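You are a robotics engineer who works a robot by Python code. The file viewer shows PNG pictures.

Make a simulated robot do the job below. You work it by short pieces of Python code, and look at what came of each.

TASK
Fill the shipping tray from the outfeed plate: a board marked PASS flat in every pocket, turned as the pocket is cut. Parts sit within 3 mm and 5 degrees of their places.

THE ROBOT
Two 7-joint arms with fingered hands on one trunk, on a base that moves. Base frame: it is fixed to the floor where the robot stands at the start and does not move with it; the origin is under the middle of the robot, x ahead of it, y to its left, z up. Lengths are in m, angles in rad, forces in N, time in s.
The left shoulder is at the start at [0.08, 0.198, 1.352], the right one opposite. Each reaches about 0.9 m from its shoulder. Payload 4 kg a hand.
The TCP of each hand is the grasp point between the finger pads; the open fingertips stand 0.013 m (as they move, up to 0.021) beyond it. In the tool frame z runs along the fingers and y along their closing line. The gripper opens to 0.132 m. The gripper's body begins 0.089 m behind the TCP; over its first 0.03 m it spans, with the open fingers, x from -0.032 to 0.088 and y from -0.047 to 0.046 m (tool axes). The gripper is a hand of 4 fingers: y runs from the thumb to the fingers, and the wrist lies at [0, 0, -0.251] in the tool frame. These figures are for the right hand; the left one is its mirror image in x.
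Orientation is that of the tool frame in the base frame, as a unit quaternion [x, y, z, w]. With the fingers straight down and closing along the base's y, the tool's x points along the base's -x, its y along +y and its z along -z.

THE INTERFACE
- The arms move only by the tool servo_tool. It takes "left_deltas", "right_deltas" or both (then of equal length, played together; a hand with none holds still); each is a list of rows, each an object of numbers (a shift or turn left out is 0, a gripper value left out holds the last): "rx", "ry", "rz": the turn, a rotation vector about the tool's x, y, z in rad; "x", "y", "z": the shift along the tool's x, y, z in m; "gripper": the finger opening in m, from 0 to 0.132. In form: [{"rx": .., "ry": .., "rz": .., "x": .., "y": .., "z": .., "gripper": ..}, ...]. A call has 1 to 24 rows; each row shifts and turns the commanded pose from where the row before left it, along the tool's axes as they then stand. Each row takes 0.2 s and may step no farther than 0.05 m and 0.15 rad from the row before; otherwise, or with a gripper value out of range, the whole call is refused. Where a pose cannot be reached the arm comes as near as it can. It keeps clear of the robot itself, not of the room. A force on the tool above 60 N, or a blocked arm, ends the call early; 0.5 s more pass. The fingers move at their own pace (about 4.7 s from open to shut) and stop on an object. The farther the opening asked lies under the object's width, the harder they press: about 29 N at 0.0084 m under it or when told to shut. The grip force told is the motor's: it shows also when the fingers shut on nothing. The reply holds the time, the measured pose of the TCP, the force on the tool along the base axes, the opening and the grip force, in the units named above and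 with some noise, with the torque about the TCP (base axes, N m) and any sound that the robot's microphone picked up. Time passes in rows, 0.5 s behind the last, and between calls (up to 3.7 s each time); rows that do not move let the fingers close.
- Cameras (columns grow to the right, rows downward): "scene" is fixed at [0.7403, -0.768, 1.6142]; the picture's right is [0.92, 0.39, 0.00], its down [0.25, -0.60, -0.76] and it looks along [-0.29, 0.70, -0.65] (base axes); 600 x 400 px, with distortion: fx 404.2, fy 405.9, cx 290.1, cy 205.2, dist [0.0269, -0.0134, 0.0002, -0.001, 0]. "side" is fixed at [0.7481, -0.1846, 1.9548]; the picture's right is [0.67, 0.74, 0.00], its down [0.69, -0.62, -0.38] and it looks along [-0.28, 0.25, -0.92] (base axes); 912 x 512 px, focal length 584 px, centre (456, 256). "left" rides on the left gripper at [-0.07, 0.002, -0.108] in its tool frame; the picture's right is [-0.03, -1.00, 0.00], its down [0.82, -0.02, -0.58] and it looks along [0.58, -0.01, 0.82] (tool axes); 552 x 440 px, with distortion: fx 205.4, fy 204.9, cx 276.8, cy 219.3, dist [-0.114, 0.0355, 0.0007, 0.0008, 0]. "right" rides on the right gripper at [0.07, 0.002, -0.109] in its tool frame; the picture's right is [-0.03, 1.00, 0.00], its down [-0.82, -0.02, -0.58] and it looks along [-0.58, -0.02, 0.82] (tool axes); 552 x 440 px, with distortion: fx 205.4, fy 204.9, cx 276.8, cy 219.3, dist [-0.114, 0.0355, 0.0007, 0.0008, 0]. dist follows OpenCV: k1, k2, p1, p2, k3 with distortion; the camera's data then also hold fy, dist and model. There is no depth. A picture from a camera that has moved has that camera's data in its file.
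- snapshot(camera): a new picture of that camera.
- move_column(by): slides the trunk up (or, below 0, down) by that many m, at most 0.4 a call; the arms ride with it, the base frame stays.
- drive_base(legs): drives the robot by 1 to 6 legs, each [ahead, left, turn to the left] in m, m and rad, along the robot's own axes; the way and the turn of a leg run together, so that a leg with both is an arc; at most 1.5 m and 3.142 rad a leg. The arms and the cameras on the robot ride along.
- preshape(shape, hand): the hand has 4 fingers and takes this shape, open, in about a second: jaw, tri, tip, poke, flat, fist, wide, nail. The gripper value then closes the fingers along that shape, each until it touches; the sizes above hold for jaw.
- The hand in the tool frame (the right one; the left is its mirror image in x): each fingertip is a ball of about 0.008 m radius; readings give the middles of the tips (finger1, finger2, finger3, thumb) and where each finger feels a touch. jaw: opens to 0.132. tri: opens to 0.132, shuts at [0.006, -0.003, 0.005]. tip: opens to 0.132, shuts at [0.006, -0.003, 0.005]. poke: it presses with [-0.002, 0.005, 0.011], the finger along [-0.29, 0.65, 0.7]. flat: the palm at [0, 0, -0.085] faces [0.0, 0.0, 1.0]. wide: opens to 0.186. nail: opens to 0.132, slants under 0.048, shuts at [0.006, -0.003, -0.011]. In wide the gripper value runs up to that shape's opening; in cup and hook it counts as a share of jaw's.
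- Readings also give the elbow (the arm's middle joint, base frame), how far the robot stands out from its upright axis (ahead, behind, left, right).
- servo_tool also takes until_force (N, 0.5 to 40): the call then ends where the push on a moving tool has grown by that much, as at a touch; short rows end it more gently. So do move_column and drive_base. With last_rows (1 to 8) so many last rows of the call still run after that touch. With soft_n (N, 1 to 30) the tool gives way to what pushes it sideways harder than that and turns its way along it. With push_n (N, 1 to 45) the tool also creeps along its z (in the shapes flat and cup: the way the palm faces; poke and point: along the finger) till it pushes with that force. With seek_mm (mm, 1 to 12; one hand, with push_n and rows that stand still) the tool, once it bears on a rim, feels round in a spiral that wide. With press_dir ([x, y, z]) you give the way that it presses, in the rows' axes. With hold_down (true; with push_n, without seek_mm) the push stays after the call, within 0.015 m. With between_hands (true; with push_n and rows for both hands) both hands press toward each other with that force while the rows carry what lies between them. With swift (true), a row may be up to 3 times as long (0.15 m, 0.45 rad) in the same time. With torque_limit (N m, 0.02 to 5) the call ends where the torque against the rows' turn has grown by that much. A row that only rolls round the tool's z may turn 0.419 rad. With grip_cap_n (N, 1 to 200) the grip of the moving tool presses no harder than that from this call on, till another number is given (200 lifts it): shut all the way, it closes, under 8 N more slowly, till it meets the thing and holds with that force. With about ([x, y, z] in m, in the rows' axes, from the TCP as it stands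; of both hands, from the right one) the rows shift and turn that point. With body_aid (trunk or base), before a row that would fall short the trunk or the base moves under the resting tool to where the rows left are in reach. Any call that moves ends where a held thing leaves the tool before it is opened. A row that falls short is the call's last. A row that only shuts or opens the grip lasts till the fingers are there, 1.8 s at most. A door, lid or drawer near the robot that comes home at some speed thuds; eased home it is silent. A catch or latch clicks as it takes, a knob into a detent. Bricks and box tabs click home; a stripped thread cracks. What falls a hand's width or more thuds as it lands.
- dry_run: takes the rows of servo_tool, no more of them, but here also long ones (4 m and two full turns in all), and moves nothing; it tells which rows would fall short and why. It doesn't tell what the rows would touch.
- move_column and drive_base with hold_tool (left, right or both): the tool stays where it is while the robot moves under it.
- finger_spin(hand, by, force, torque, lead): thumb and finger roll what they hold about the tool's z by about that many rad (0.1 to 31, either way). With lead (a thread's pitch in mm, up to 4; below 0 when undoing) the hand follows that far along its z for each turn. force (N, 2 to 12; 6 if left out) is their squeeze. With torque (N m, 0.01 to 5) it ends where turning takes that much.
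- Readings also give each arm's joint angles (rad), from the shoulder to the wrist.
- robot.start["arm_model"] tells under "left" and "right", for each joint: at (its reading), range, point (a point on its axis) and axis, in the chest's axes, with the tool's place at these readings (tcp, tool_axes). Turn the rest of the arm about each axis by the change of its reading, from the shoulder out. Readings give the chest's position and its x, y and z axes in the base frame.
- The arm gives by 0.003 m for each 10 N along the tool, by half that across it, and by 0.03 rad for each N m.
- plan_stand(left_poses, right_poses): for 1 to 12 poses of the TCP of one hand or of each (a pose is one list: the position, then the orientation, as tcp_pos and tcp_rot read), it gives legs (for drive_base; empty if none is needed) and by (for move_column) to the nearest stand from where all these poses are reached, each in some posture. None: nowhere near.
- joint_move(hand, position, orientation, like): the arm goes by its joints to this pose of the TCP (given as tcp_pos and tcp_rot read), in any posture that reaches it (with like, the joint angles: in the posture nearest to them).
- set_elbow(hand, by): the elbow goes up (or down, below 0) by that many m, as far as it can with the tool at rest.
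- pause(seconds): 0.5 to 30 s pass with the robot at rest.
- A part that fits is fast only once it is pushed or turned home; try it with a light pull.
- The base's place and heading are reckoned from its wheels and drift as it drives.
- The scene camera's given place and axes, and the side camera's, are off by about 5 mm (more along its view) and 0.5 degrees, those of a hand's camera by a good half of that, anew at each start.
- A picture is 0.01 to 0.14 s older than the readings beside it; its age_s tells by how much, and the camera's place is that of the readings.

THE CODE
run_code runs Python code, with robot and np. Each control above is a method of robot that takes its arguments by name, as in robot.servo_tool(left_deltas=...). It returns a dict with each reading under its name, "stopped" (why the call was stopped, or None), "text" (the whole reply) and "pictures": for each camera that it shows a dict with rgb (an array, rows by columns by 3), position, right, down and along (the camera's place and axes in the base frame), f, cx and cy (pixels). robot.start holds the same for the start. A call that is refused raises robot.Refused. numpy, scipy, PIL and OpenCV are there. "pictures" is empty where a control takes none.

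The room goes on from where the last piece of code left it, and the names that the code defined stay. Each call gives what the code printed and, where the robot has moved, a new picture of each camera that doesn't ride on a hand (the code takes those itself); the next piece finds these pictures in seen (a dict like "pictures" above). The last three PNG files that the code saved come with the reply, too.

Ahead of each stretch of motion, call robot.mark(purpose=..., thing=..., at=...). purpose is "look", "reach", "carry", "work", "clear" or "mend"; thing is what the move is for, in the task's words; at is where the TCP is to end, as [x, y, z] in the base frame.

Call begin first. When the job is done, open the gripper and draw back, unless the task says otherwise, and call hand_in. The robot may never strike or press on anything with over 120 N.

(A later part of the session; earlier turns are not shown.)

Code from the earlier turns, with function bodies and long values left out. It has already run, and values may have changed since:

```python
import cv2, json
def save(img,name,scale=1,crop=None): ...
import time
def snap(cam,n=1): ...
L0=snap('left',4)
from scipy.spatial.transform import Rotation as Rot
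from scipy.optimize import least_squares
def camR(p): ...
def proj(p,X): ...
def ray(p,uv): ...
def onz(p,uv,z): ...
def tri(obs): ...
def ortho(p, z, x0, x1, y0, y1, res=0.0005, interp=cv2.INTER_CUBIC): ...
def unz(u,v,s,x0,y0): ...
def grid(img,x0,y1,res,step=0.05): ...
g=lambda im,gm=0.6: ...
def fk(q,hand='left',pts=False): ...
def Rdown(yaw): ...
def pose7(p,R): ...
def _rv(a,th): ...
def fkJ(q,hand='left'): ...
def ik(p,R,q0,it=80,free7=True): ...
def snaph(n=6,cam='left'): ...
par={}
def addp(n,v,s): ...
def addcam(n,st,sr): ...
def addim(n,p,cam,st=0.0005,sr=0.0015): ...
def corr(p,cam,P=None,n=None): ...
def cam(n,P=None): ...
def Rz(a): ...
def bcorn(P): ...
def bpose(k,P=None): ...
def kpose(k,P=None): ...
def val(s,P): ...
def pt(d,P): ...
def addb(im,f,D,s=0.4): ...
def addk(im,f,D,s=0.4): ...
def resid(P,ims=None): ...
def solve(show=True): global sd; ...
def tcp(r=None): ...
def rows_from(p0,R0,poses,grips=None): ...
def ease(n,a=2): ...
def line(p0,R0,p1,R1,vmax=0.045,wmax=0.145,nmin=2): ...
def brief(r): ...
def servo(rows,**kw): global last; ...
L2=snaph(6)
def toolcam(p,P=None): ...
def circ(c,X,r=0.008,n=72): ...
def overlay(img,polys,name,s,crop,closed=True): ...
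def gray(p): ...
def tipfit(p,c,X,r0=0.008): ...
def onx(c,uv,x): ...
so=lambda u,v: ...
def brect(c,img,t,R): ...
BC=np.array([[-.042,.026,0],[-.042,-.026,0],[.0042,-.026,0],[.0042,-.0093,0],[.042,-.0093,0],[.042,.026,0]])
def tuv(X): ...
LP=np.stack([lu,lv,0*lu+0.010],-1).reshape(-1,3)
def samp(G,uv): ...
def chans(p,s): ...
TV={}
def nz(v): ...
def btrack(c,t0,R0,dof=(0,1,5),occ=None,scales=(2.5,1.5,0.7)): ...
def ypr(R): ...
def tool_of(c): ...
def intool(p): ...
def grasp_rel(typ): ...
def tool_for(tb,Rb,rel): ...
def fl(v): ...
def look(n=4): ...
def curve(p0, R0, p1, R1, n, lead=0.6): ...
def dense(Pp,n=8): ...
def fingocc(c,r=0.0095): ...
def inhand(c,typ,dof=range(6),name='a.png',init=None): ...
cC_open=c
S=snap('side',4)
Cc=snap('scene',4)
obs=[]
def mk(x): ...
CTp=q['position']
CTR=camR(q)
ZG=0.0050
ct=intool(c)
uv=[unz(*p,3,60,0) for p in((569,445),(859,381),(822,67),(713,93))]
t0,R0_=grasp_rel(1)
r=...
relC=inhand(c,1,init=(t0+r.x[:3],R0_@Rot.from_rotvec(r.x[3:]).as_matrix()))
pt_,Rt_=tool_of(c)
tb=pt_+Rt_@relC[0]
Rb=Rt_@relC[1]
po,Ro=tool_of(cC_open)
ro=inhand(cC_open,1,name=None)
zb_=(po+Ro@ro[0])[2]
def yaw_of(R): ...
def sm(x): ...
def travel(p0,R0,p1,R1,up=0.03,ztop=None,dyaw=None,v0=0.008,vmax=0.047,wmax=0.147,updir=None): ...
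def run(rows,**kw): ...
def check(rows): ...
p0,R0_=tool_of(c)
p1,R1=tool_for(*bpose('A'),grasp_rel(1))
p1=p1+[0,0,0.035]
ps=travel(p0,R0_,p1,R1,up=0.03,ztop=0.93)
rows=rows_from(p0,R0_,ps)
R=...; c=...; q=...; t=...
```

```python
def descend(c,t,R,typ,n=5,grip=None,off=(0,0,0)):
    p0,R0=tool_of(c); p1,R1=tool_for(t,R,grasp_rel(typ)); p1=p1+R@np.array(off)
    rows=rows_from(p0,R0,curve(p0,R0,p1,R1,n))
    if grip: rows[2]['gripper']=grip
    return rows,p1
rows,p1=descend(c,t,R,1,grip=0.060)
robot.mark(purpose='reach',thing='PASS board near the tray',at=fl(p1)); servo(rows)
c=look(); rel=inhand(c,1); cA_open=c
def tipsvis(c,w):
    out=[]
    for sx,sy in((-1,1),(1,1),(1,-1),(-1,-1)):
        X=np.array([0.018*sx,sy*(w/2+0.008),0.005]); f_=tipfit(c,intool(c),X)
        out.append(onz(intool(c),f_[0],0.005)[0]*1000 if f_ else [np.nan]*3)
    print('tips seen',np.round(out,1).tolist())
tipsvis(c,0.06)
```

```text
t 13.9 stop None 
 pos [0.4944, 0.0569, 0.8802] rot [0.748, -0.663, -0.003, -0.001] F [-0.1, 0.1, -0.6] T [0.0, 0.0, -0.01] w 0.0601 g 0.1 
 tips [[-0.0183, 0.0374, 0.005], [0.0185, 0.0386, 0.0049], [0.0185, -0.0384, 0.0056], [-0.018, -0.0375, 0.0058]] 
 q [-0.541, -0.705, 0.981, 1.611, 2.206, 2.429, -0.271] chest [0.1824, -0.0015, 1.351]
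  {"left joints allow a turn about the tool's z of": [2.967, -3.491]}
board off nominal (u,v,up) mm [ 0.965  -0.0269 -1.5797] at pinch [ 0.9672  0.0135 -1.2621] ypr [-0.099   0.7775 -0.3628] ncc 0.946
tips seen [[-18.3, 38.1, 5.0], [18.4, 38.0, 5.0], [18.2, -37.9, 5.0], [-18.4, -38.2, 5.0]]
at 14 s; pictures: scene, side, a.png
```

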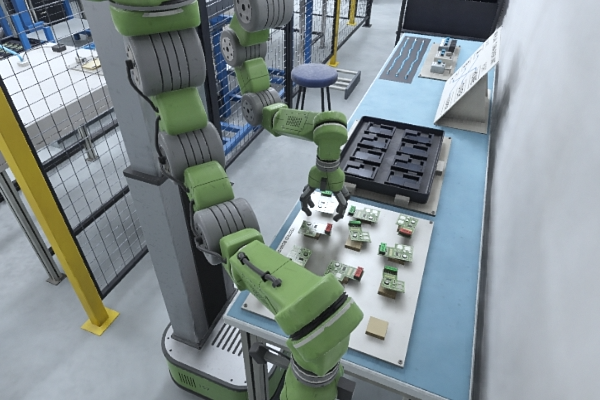

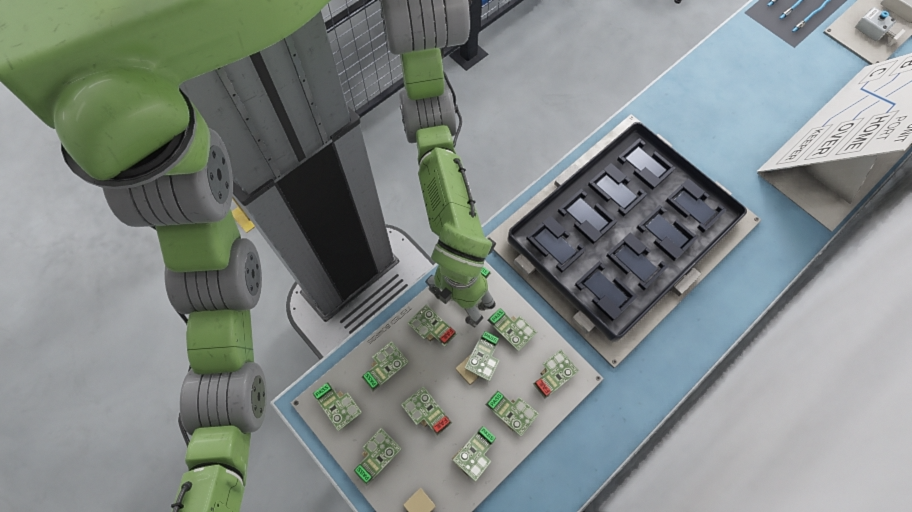

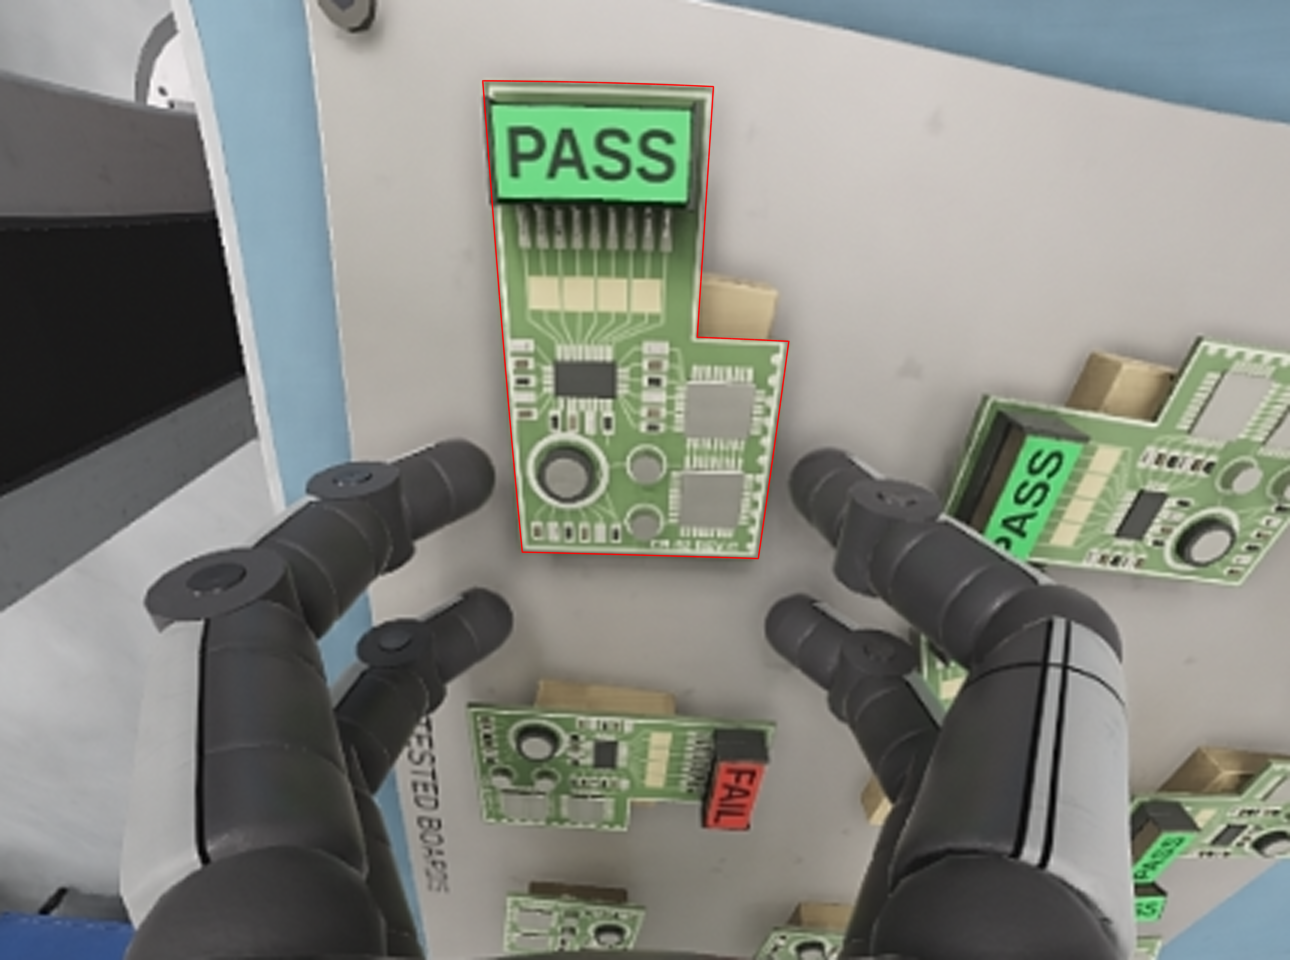

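```python
r=servo([{'x':-0.0008,'z':0.0015},{'gripper':0.049}],grip_cap_n=3)
time.sleep(0.2); c=look(); rel=inhand(c,1); tipsvis(c,0.051)
```

```text
t 14.8 stop None 
 pos [0.4958, 0.0583, 0.8809] rot [0.748, -0.663, -0.003, -0.001] F [0.1, 0.0, -0.2] T [-0.03, -0.02, 0.01] w 0.0492 g 0.0 
 tips [[-0.0179, 0.033, 0.0053], [0.0175, 0.03, 0.0054], [0.0181, -0.0296, 0.0036], [-0.0174, -0.0337, 0.0053]] 
 q [-0.538, -0.707, 0.979, 1.614, 2.21, 2.426, -0.272] chest [0.1824, -0.0015, 1.351]
  {'left_touch': [[-0.0176, 0.0261, 0.0062], None, None, [-0.0185, -0.0261, 0.0058]], "left joints allow a turn about the tool's z of": [2.967, -3.491]}
board off nominal (u,v,up) mm [ 0.3173 -0.0419 -1.3212] at pinch [ 0.3191 -0.2036 -1.0845] ypr [ 0.3961  0.5797 -0.2771] ncc 0.938
code16:15: RuntimeWarning: invalid value encountered in arcsin
  f=lambda x:(np.arccos(d@ray(c,x[:2])[0])-np.arcsin(x[2]/1000/D))*205
tips seen [[-18.1, 32.9, 5.0], [18.4, 31.0, 5.0], [18.6, -31.0, 5.0], [-18.2, -32.9, 5.0]]
at 15 s; pictures: scene, side, a.png
```

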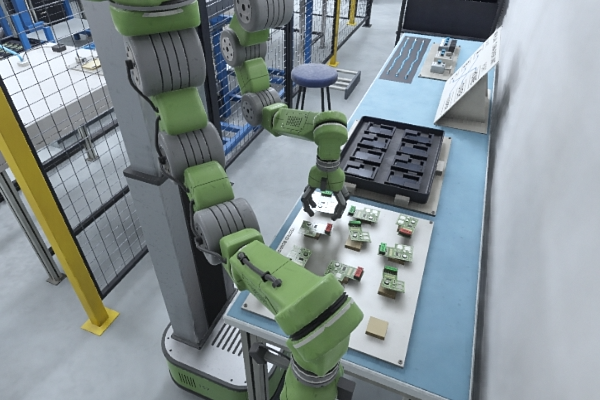

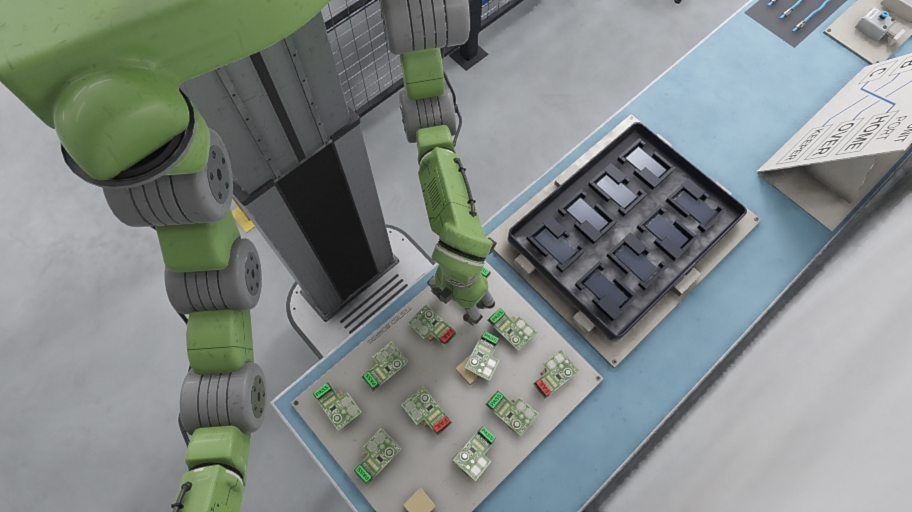

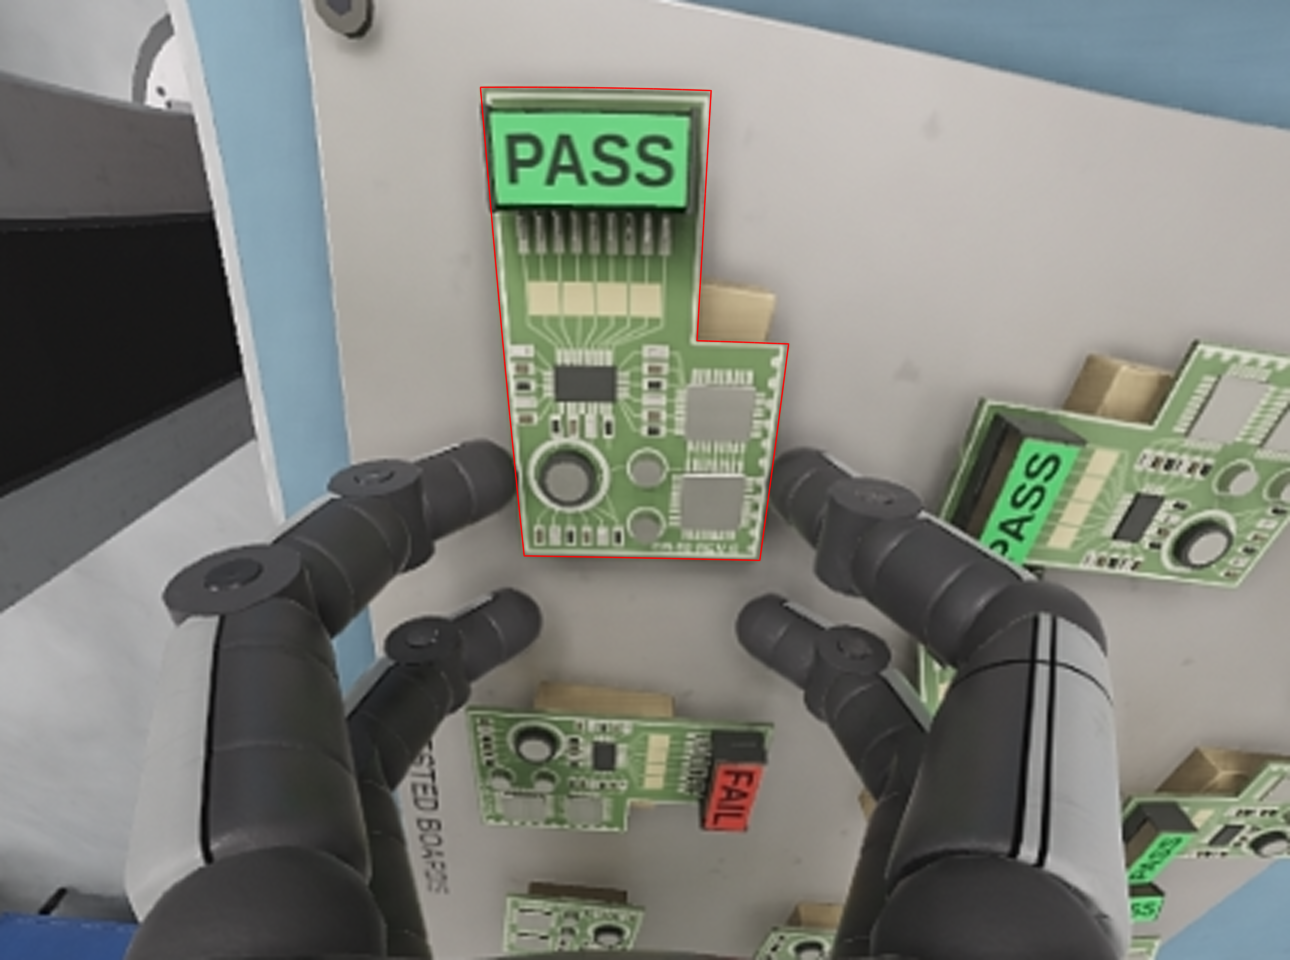

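```python
last=robot.pause(seconds=0.5); brief(last)
c=look(); rel=inhand(c,1); tipsvis(c,0.051)
```

```text
t 15.4 stop None 
 pos [0.4959, 0.0583, 0.881] rot [0.748, -0.663, -0.003, -0.001] F [-0.3, -0.8, -0.2] T [0.0, -0.01, 0.02] w 0.0492 g 0.0 
 tips [[-0.0179, 0.033, 0.0053], [0.0187, 0.0308, 0.0046], [0.0184, -0.0319, 0.0051], [-0.0174, -0.0337, 0.0053]] 
 q [-0.538, -0.707, 0.981, 1.614, 2.21, 2.426, -0.272] chest [0.1825, -0.0015, 1.351]
  {'left_mean force': [0.22, -0.22, 0.02], 'left_touch': [[-0.0188, 0.0262, 0.0059], None, None, [-0.0178, -0.0261, 0.0067]], 'right_mean force': [-0.22, 0.44, 0.12]}
board off nominal (u,v,up) mm [ 0.3082  0.1614 -1.4293] at pinch [ 0.3097  0.068  -1.1871] ypr [ 0.2287  0.5929 -0.2859] ncc 0.939
tips seen [[-18.2, 33.1, 5.0], [18.3, 32.4, 5.0], [18.3, -32.0, 5.0], [-18.3, -32.5, 5.0]]
at 15 s; pictures: scene, side, a.png
```

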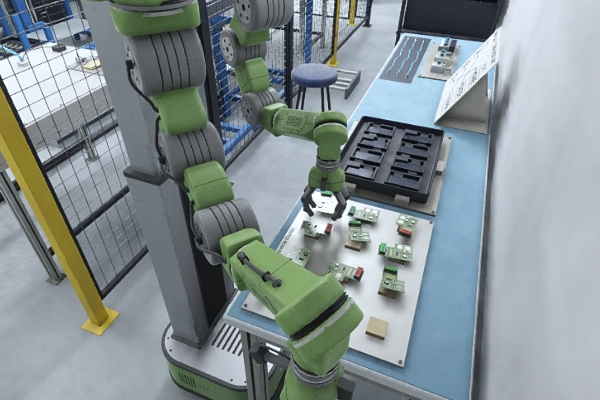

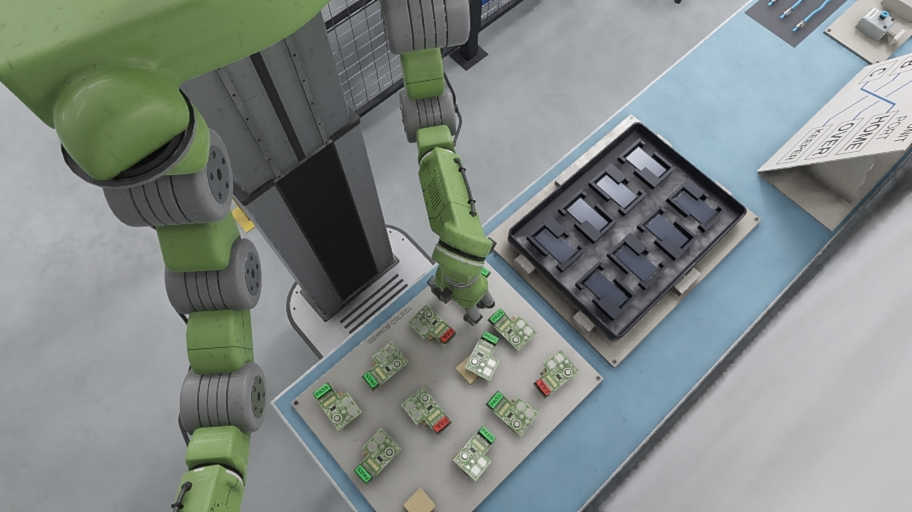

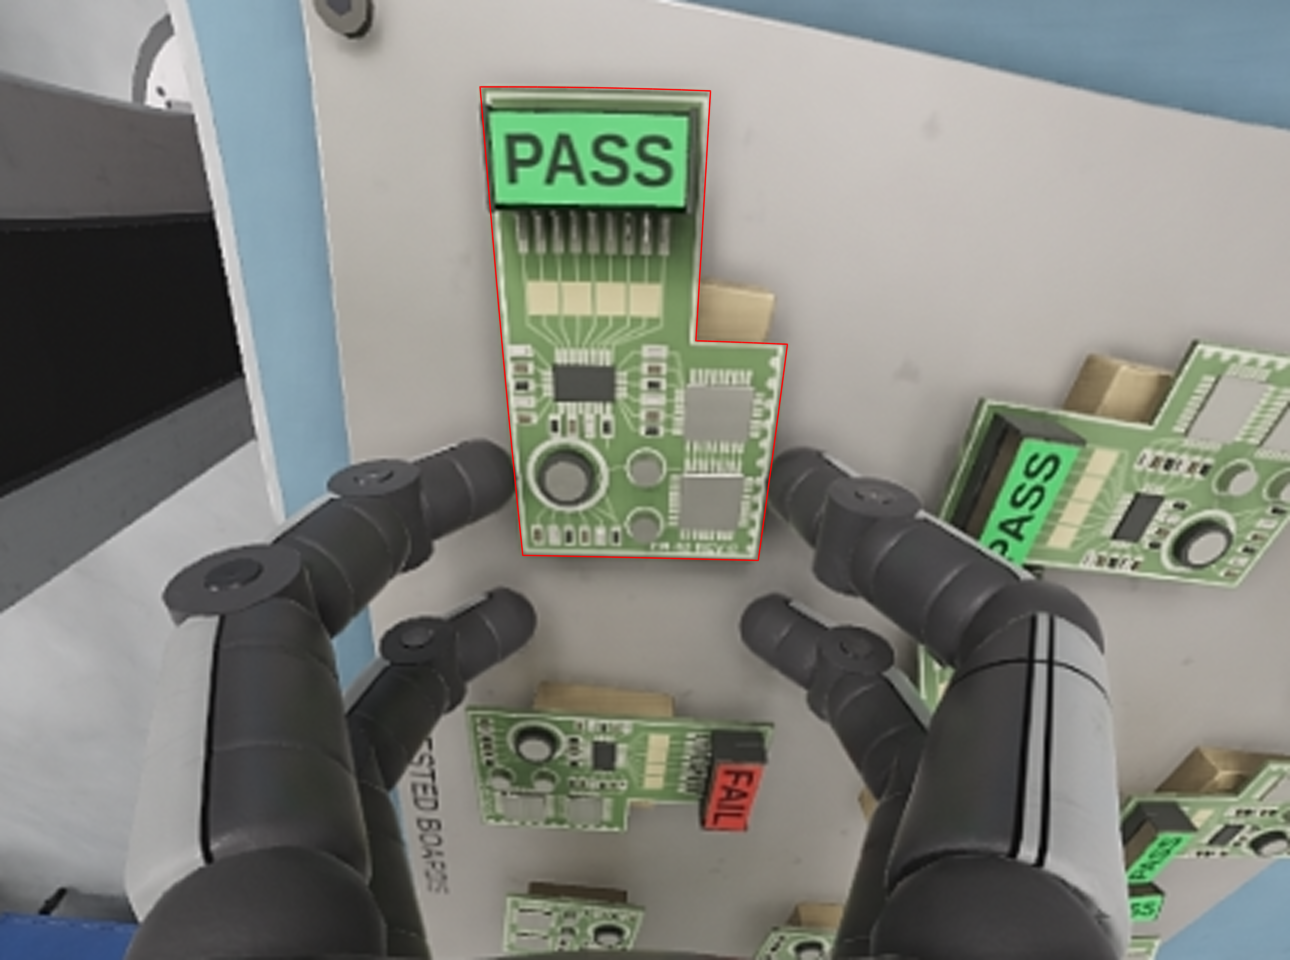

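```python
r=servo([{'gripper':0.044},{},{}],grip_cap_n=3)
c=look(); rel=inhand(c,1); tipsvis(c,0.05)
```

```text
t 16.2 stop None 
 pos [0.4959, 0.0583, 0.881] rot [0.748, -0.663, -0.003, -0.001] F [-0.3, 0.0, 0.3] T [0.01, -0.01, 0.01] w 0.0455 g 3.1 
 tips [[-0.0179, 0.033, 0.0053], [0.0177, 0.0262, 0.0037], [0.0181, -0.0256, 0.0042], [-0.0177, -0.0321, 0.0052]] 
 q [-0.538, -0.707, 0.981, 1.614, 2.21, 2.426, -0.272] chest [0.1825, -0.0015, 1.351]
  {'left_mean force': [0.27, -0.35, 0.25], 'left_touch': [[-0.0183, 0.0271, 0.0057], None, None, [-0.018, -0.0259, 0.0052]], 'right_mean force': [-0.09, -0.2, -0.19], "left joints allow a turn about the tool's z of": [2.967, -3.491]}
board off nominal (u,v,up) mm [ 0.3222  0.6054 -1.5009] at pinch [ 0.3236  0.522  -1.2583] ypr [ 0.2042  0.5941 -0.1762] ncc 0.937
tips seen [[-18.1, 31.9, 5.0], [nan, nan, nan], [nan, nan, nan], [-18.2, -31.2, 5.0]]
at 16 s; pictures: scene, side, a.png
```

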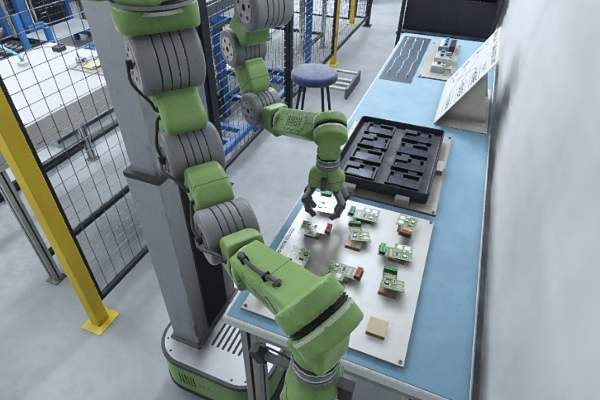

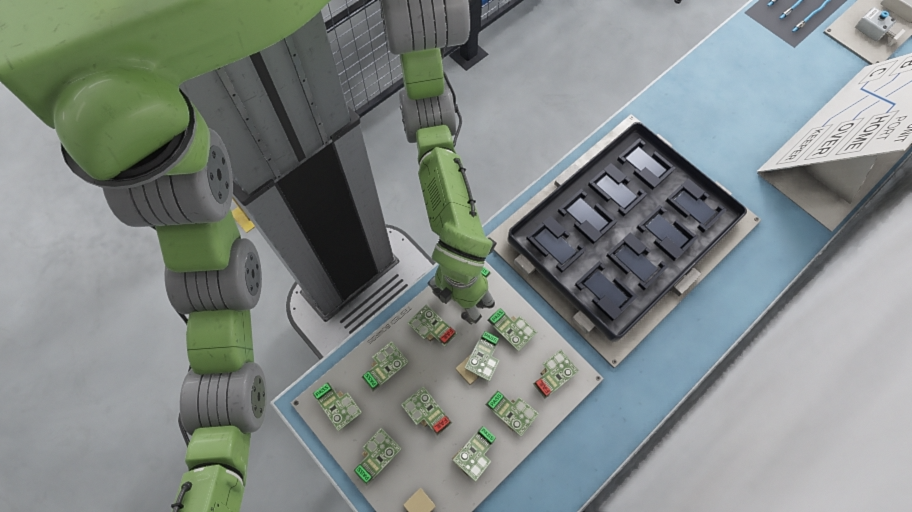

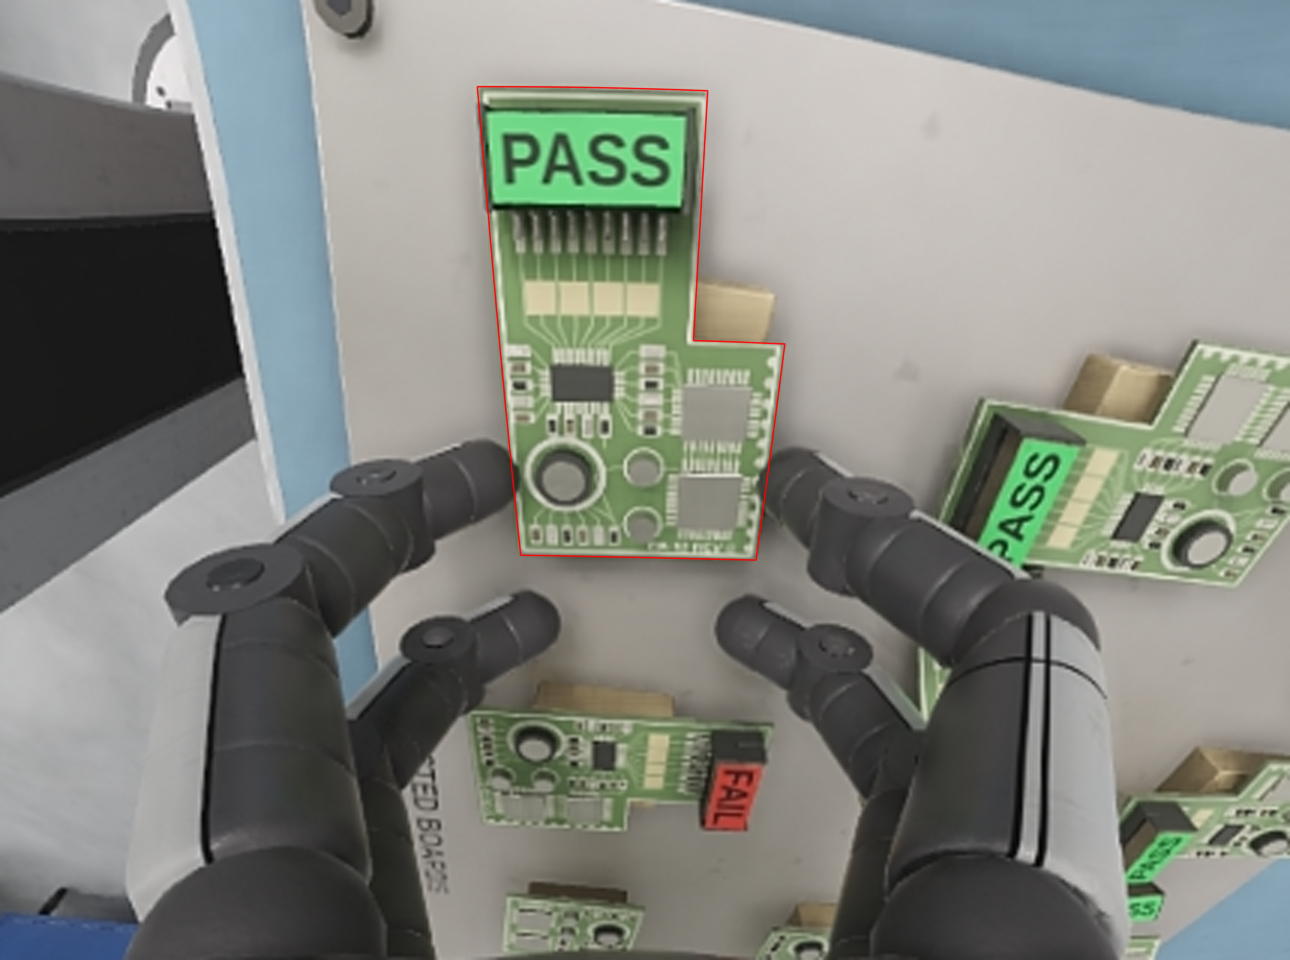

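```python
def seat_pose(k): t,R=kpose(k); return t+[0,0,par['zs']+0.0016],R
pk,Rk=tool_for(*seat_pose('f1'),rel)
robot.mark(purpose='carry',thing='PASS board to its tray pocket',at=fl(pk))
r=servo([{'z':-0.003},{'z':-0.006},{'z':-0.006}])
c=look(); rel=inhand(c,1,init=rel); tipsvis(c,0.047)
```

```text
t 17.4 stop stopped in row 3 (left hand): the held thing left the tool; the commanded pose is now the measured one 
 pos [0.4959, 0.0599, 0.8959] rot [0.748, -0.663, -0.003, -0.001] F [-0.1, 0.1, -0.8] T [-0.02, 0.01, 0.02] w 0.0449 g 0.0 
 tips [[-0.0181, 0.0279, 0.005], [0.0181, 0.0288, 0.0042], [0.0193, -0.0295, 0.0059], [-0.0179, -0.0302, 0.0056]] 
 q [-0.534, -0.737, 1.044, 1.611, 2.162, 2.487, -0.323] chest [0.1825, -0.0016, 1.351]
  {"left joints allow a turn about the tool's z of": [2.967, -3.491], 'stopped in row 3 (left hand)': 'the held thing left the tool; the commanded pose is now the measured one'}
board off nominal (u,v,up) mm [ -0.2481   5.1169 -16.7973] at pinch [ -0.2456   4.9473 -16.4974] ypr [ 0.4154  0.7343 -0.2777] ncc 0.938
tips seen [[-18.1, 28.8, 5.0], [18.4, 29.3, 5.0], [18.5, -28.7, 5.0], [-18.1, -29.8, 5.0]]
at 17 s; pictures: scene, side, a.png
```

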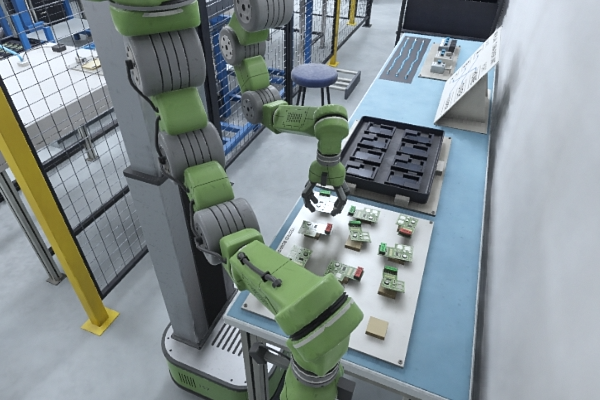

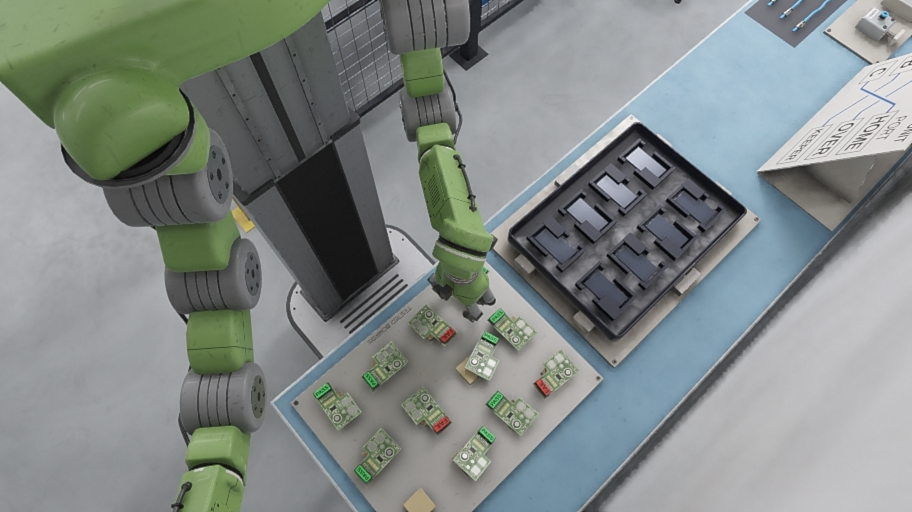

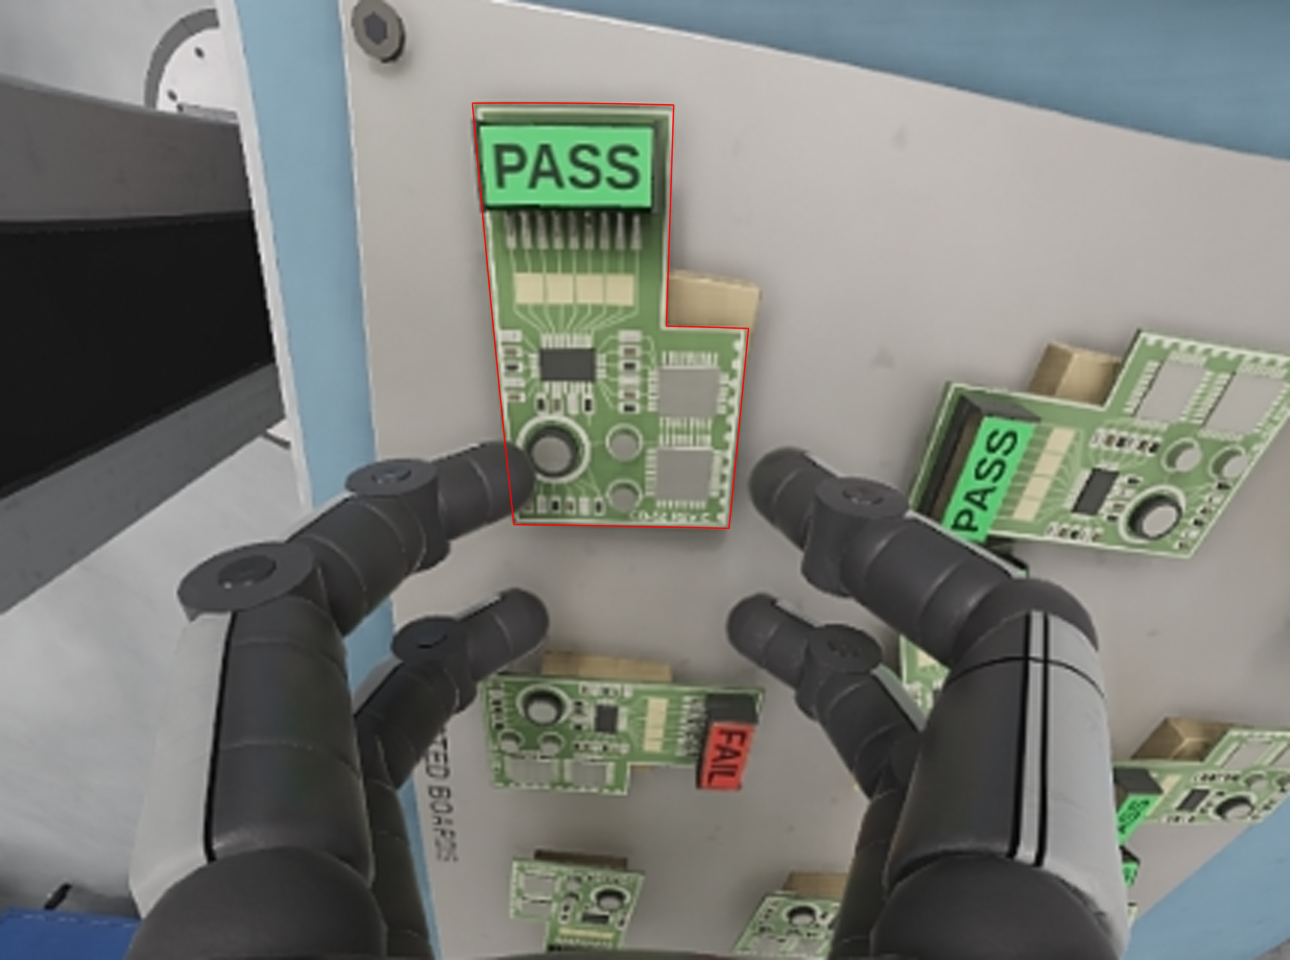

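```python
# connector height from oblique views
_c=cam('L2'); _t,_R=bpose('C'); cb=_R.T@(_c['position']-_t)
LP0=LP.copy()
def LPh(h): return cb+(LP0-cb)*((h-cb[2])/(0.010-cb[2]))
views=[(cam('L2'),'D'),(cam('L1'),'C'),(cam('L1'),'A'),(cA_open,'B'),(cC_open,'D')]
fits=[]
for cc,k in views:
    LP=LP0[:10]; TVs=TV; TV={s:(v[0],v[1][:10]) for s,v in TVs.items()}
    oc=fingocc(cc); t,R,q=btrack(cc,*bpose(k),dof=(0,1,2,5),occ=oc); TV=TVs; LP=LP0
    G=chans(cc,0.7)[1]; sc=[]
    hs=np.arange(0.007,0.014,0.0001)
    for h in hs:
        uv=proj(cc,LPh(h)@R.T+t); ok=samp(oc.astype(np.float32),uv)<0.01; sc.append(np.mean(nz(samp(G,uv[ok]))*nz(TV[0.7][1][ok])))
    print(k,q,hs[np.argmax(sc)],max(sc)); fits.append((cc,t,R))
def box(u0,u1,v0,v1,z0,z1):
    a=np.array([[u0,v0],[u1,v0],[u1,v1],[u0,v1]]); return [np.c_[a,[z0]*4],np.c_[a,[z1]*4]]+[np.array([[*p,z0],[*p,z1]]) for p in a]
cc,t,R=fits[4]; m_=proj(cc,t+R@[0.03,0.008,0.005]).astype(int)
overlay(g(cc['rgb']),[(proj(cc,b@R.T+t),(255,0,0)) for b in box(0.024,0.038,-0.0075,0.0245,0,0.010)],'a.png',10,(m_[0]-45,m_[1]-45,m_[0]+45,m_[1]+45))
save(g(cC_open['rgb']),'b.png',8,(30,40,170,170))
ct=intool(cA_open); t,R=inhand(cA_open,1,name=None)
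overlay(g(cA_open['rgb']),[(proj(ct,b@R.T+t),(255,0,0)) for b in box(0.024,0.038,-0.0075,0.0245,0,0.010)],'c.png',10,(210,35,310,125))
```

```text
D 0.9210615 0.011800000000000012 0.7550032
C 0.9418358 0.011100000000000011 0.8759657
A 0.92133904 0.011500000000000012 0.8547132
B 0.8656158 0.011300000000000011 0.7942922
D 0.8613505 0.01140000000000001 0.80277985
board off nominal (u,v,up) mm [ 0.965  -0.0269 -1.5797] at pinch [ 0.9672  0.0135 -1.2621] ypr [-0.099   0.7775 -0.3628] ncc 0.946
at 17 s; pictures: a.png, b.png, c.png
```

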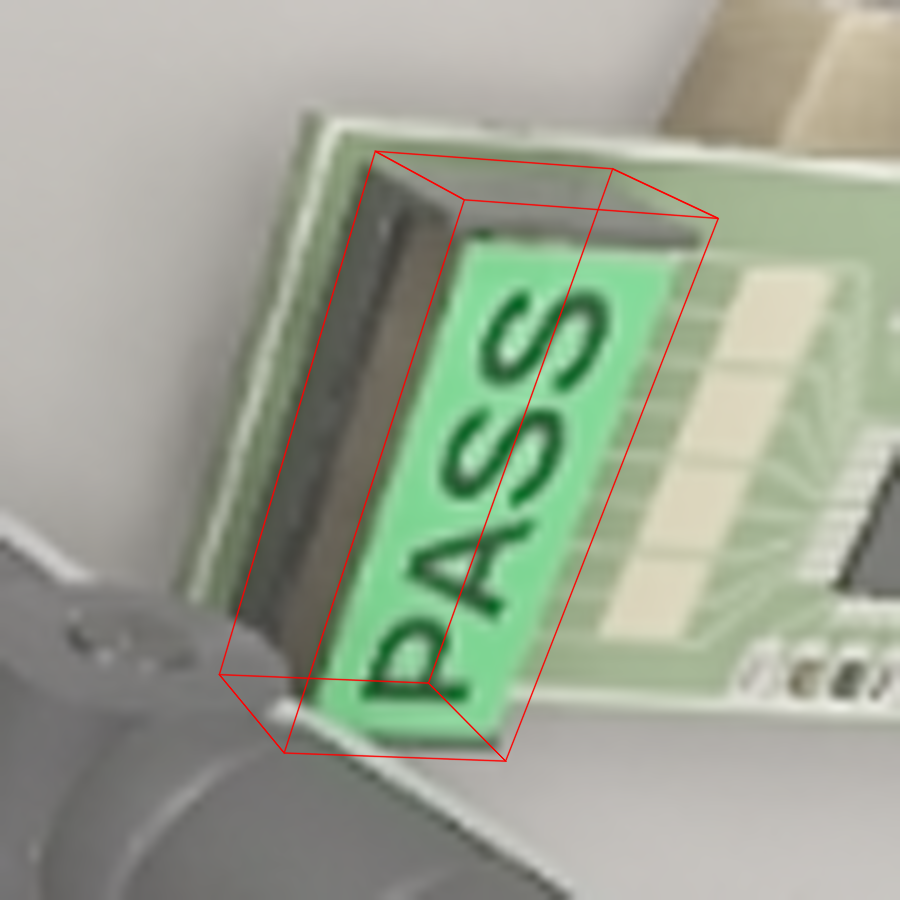

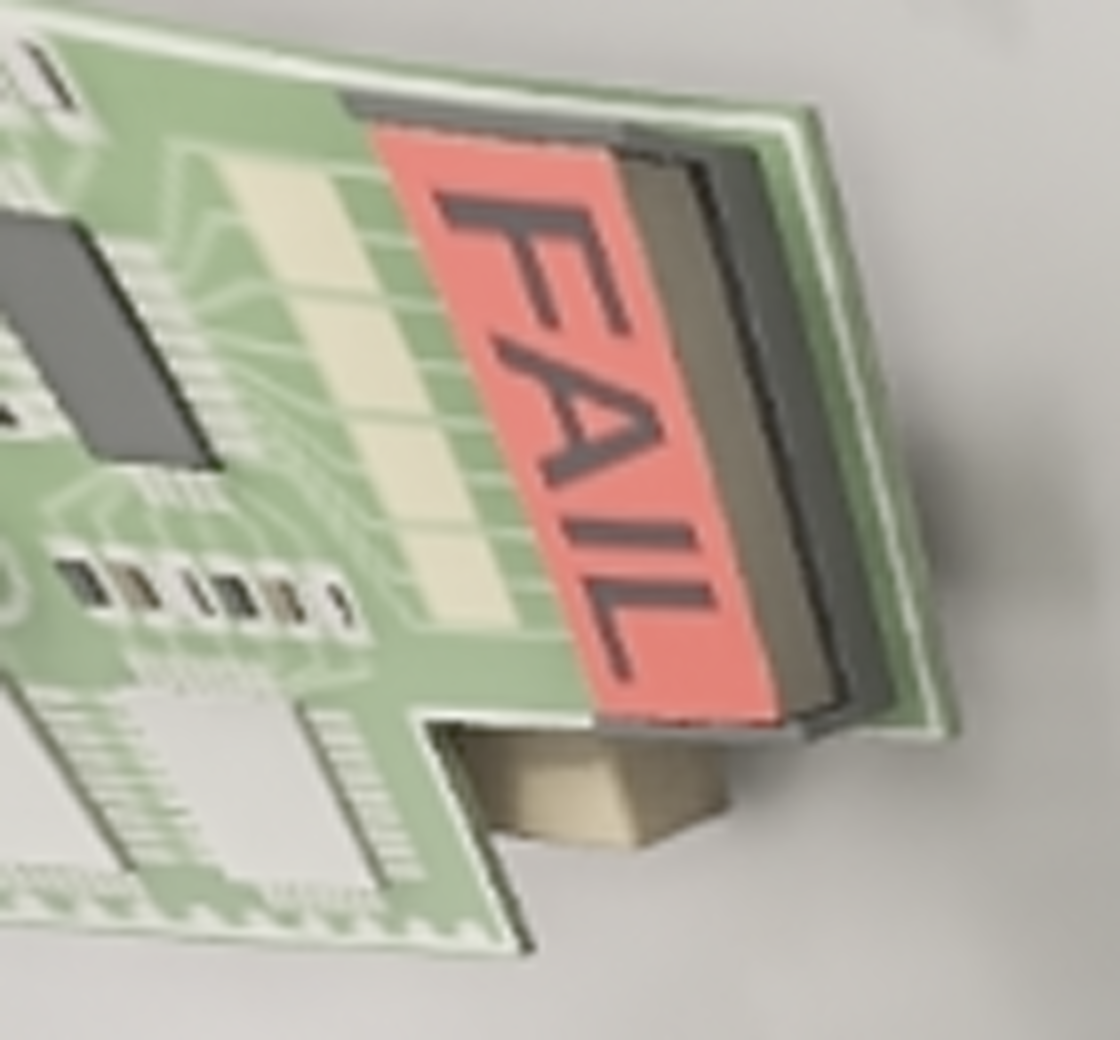

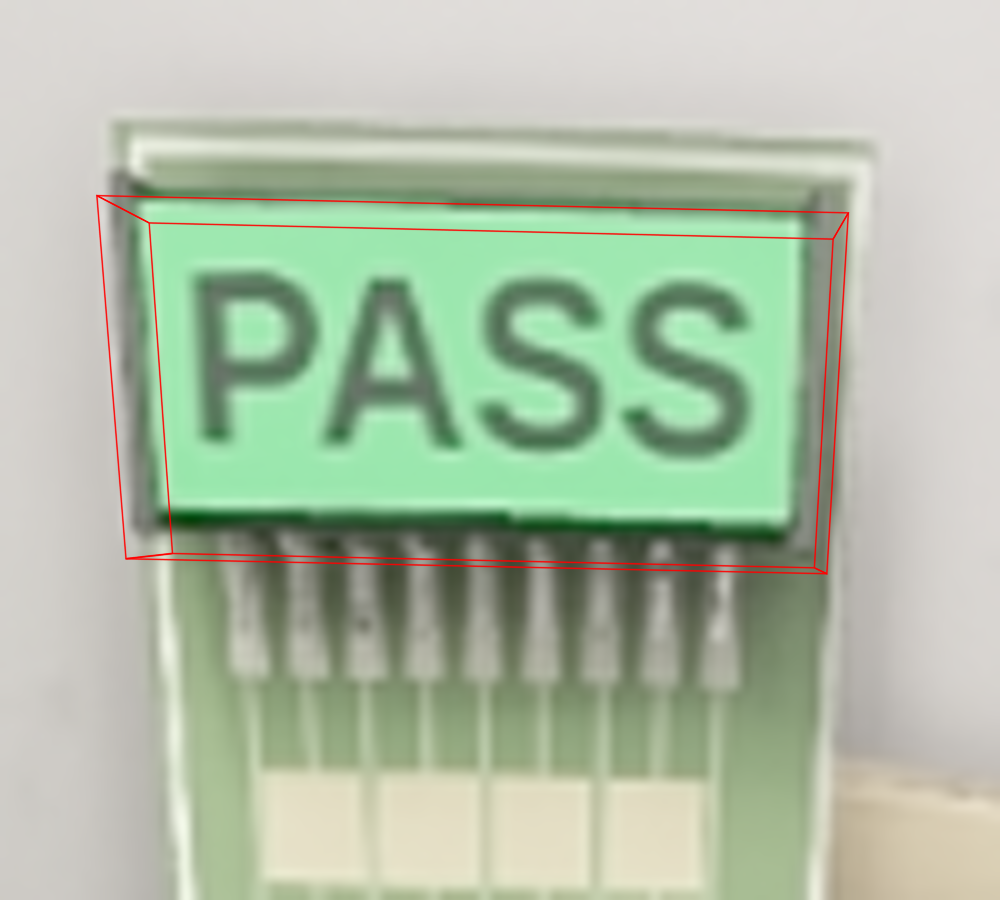

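```python
LP=LPh(0.0113)
UC,VG,HG=0.0315,0.0065,0.0075
def grasp_rel(typ):
    if typ in(1,2):
        R=np.diag([-1.,1,-1]) if typ==1 else np.diag([1.,-1,-1]); return R@[0.0414,0,0]+[0,0,ZG],R
    s=1 if typ=='P' else -1
    R=np.array([[0,s,0],[s,0,0],[0,0,-1.]])
    return np.array([-0.0182,0,0.005])-R@[UC,VG,HG],R
def inhand(c,typ,dof=range(6),name='a.png',init=None):
    ct=intool(c); t0,R0=grasp_rel(typ); t,R,q=btrack(ct,*(init or (t0,R0)),dof=dof,occ=fingocc(c))
    print('board off nominal at pinch (u,v,up) mm',R0.T@(t-t0+(R-R0)@[UC,VG,HG])*1000,'ypr',ypr(R0.T@R),'ncc',round(q,3))
    if name: overlay(c['rgb'],[(proj(ct,dense(BC)@R.T+t),(255,0,0))],name,4,(100,70,460,300))
    return t,R
def locate(c,t0,R0,dof=(0,1,2,5),name='a.png'):
    t,R,q=btrack(c,t0,R0,dof=dof,occ=fingocc(c)); print('board',(t-t0)*1000,ypr(R),'ncc',q)
    overlay(c['rgb'],[(proj(c,dense(BC)@R.T+t),(255,0,0))],name,3,(0,0,552,340)); return t,R,q
p0,R0_=tool_of(c); poseA=(p0+R0_@rel[0],Rz(np.radians(ypr(R0_@rel[1])[0]))); poseC=(tb,Rb); print(poseA)
p1,R1=tool_for(*bpose('B'),grasp_rel('P')); p1=p1+[0,0,0.028]
ps=travel(p0,R0_,p1,R1,up=0.008,ztop=p1[2]+0.003,vmax=0.03); rows=rows_from(p0,R0_,ps); rows[0]['gripper']=0.026
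if check(rows):
    robot.mark(purpose='reach',thing='PASS board, by its connector',at=fl(p1)); run(rows)
    c=look(); t,R,q=locate(c,*bpose('B'))
```

```text
(array([0.4857, 0.1005, 0.8714]), array([[-0.127 , -0.9919,  0.    ],
       [ 0.9919, -0.127 ,  0.    ],
       [ 0.    ,  0.    ,  1.    ]]))
t 19.2 stop None 
 pos [0.5682, 0.0679, 0.915] rot [0.721, -0.693, -0.002, 0.001] F [-0.7, 0.3, -0.2] T [-0.01, -0.03, 0.01] w 0.0251 g 0.1 
 tips [[-0.0186, 0.0202, 0.0052], [0.0185, 0.0206, 0.0046], [0.0177, -0.0205, 0.0049], [-0.0181, -0.0202, 0.0059]] 
 q [-0.398, -0.56, 1.15, 1.354, 2.131, 2.532, -0.572] chest [0.183, -0.002, 1.3517]
  {"left joints allow a turn about the tool's z of": [2.618, -3.84]}
board [-0.2128  1.9319 -0.1688] [-177.8901    0.        0.    ] ncc 0.9314634
at 19 s; pictures: scene, side, a.png
```

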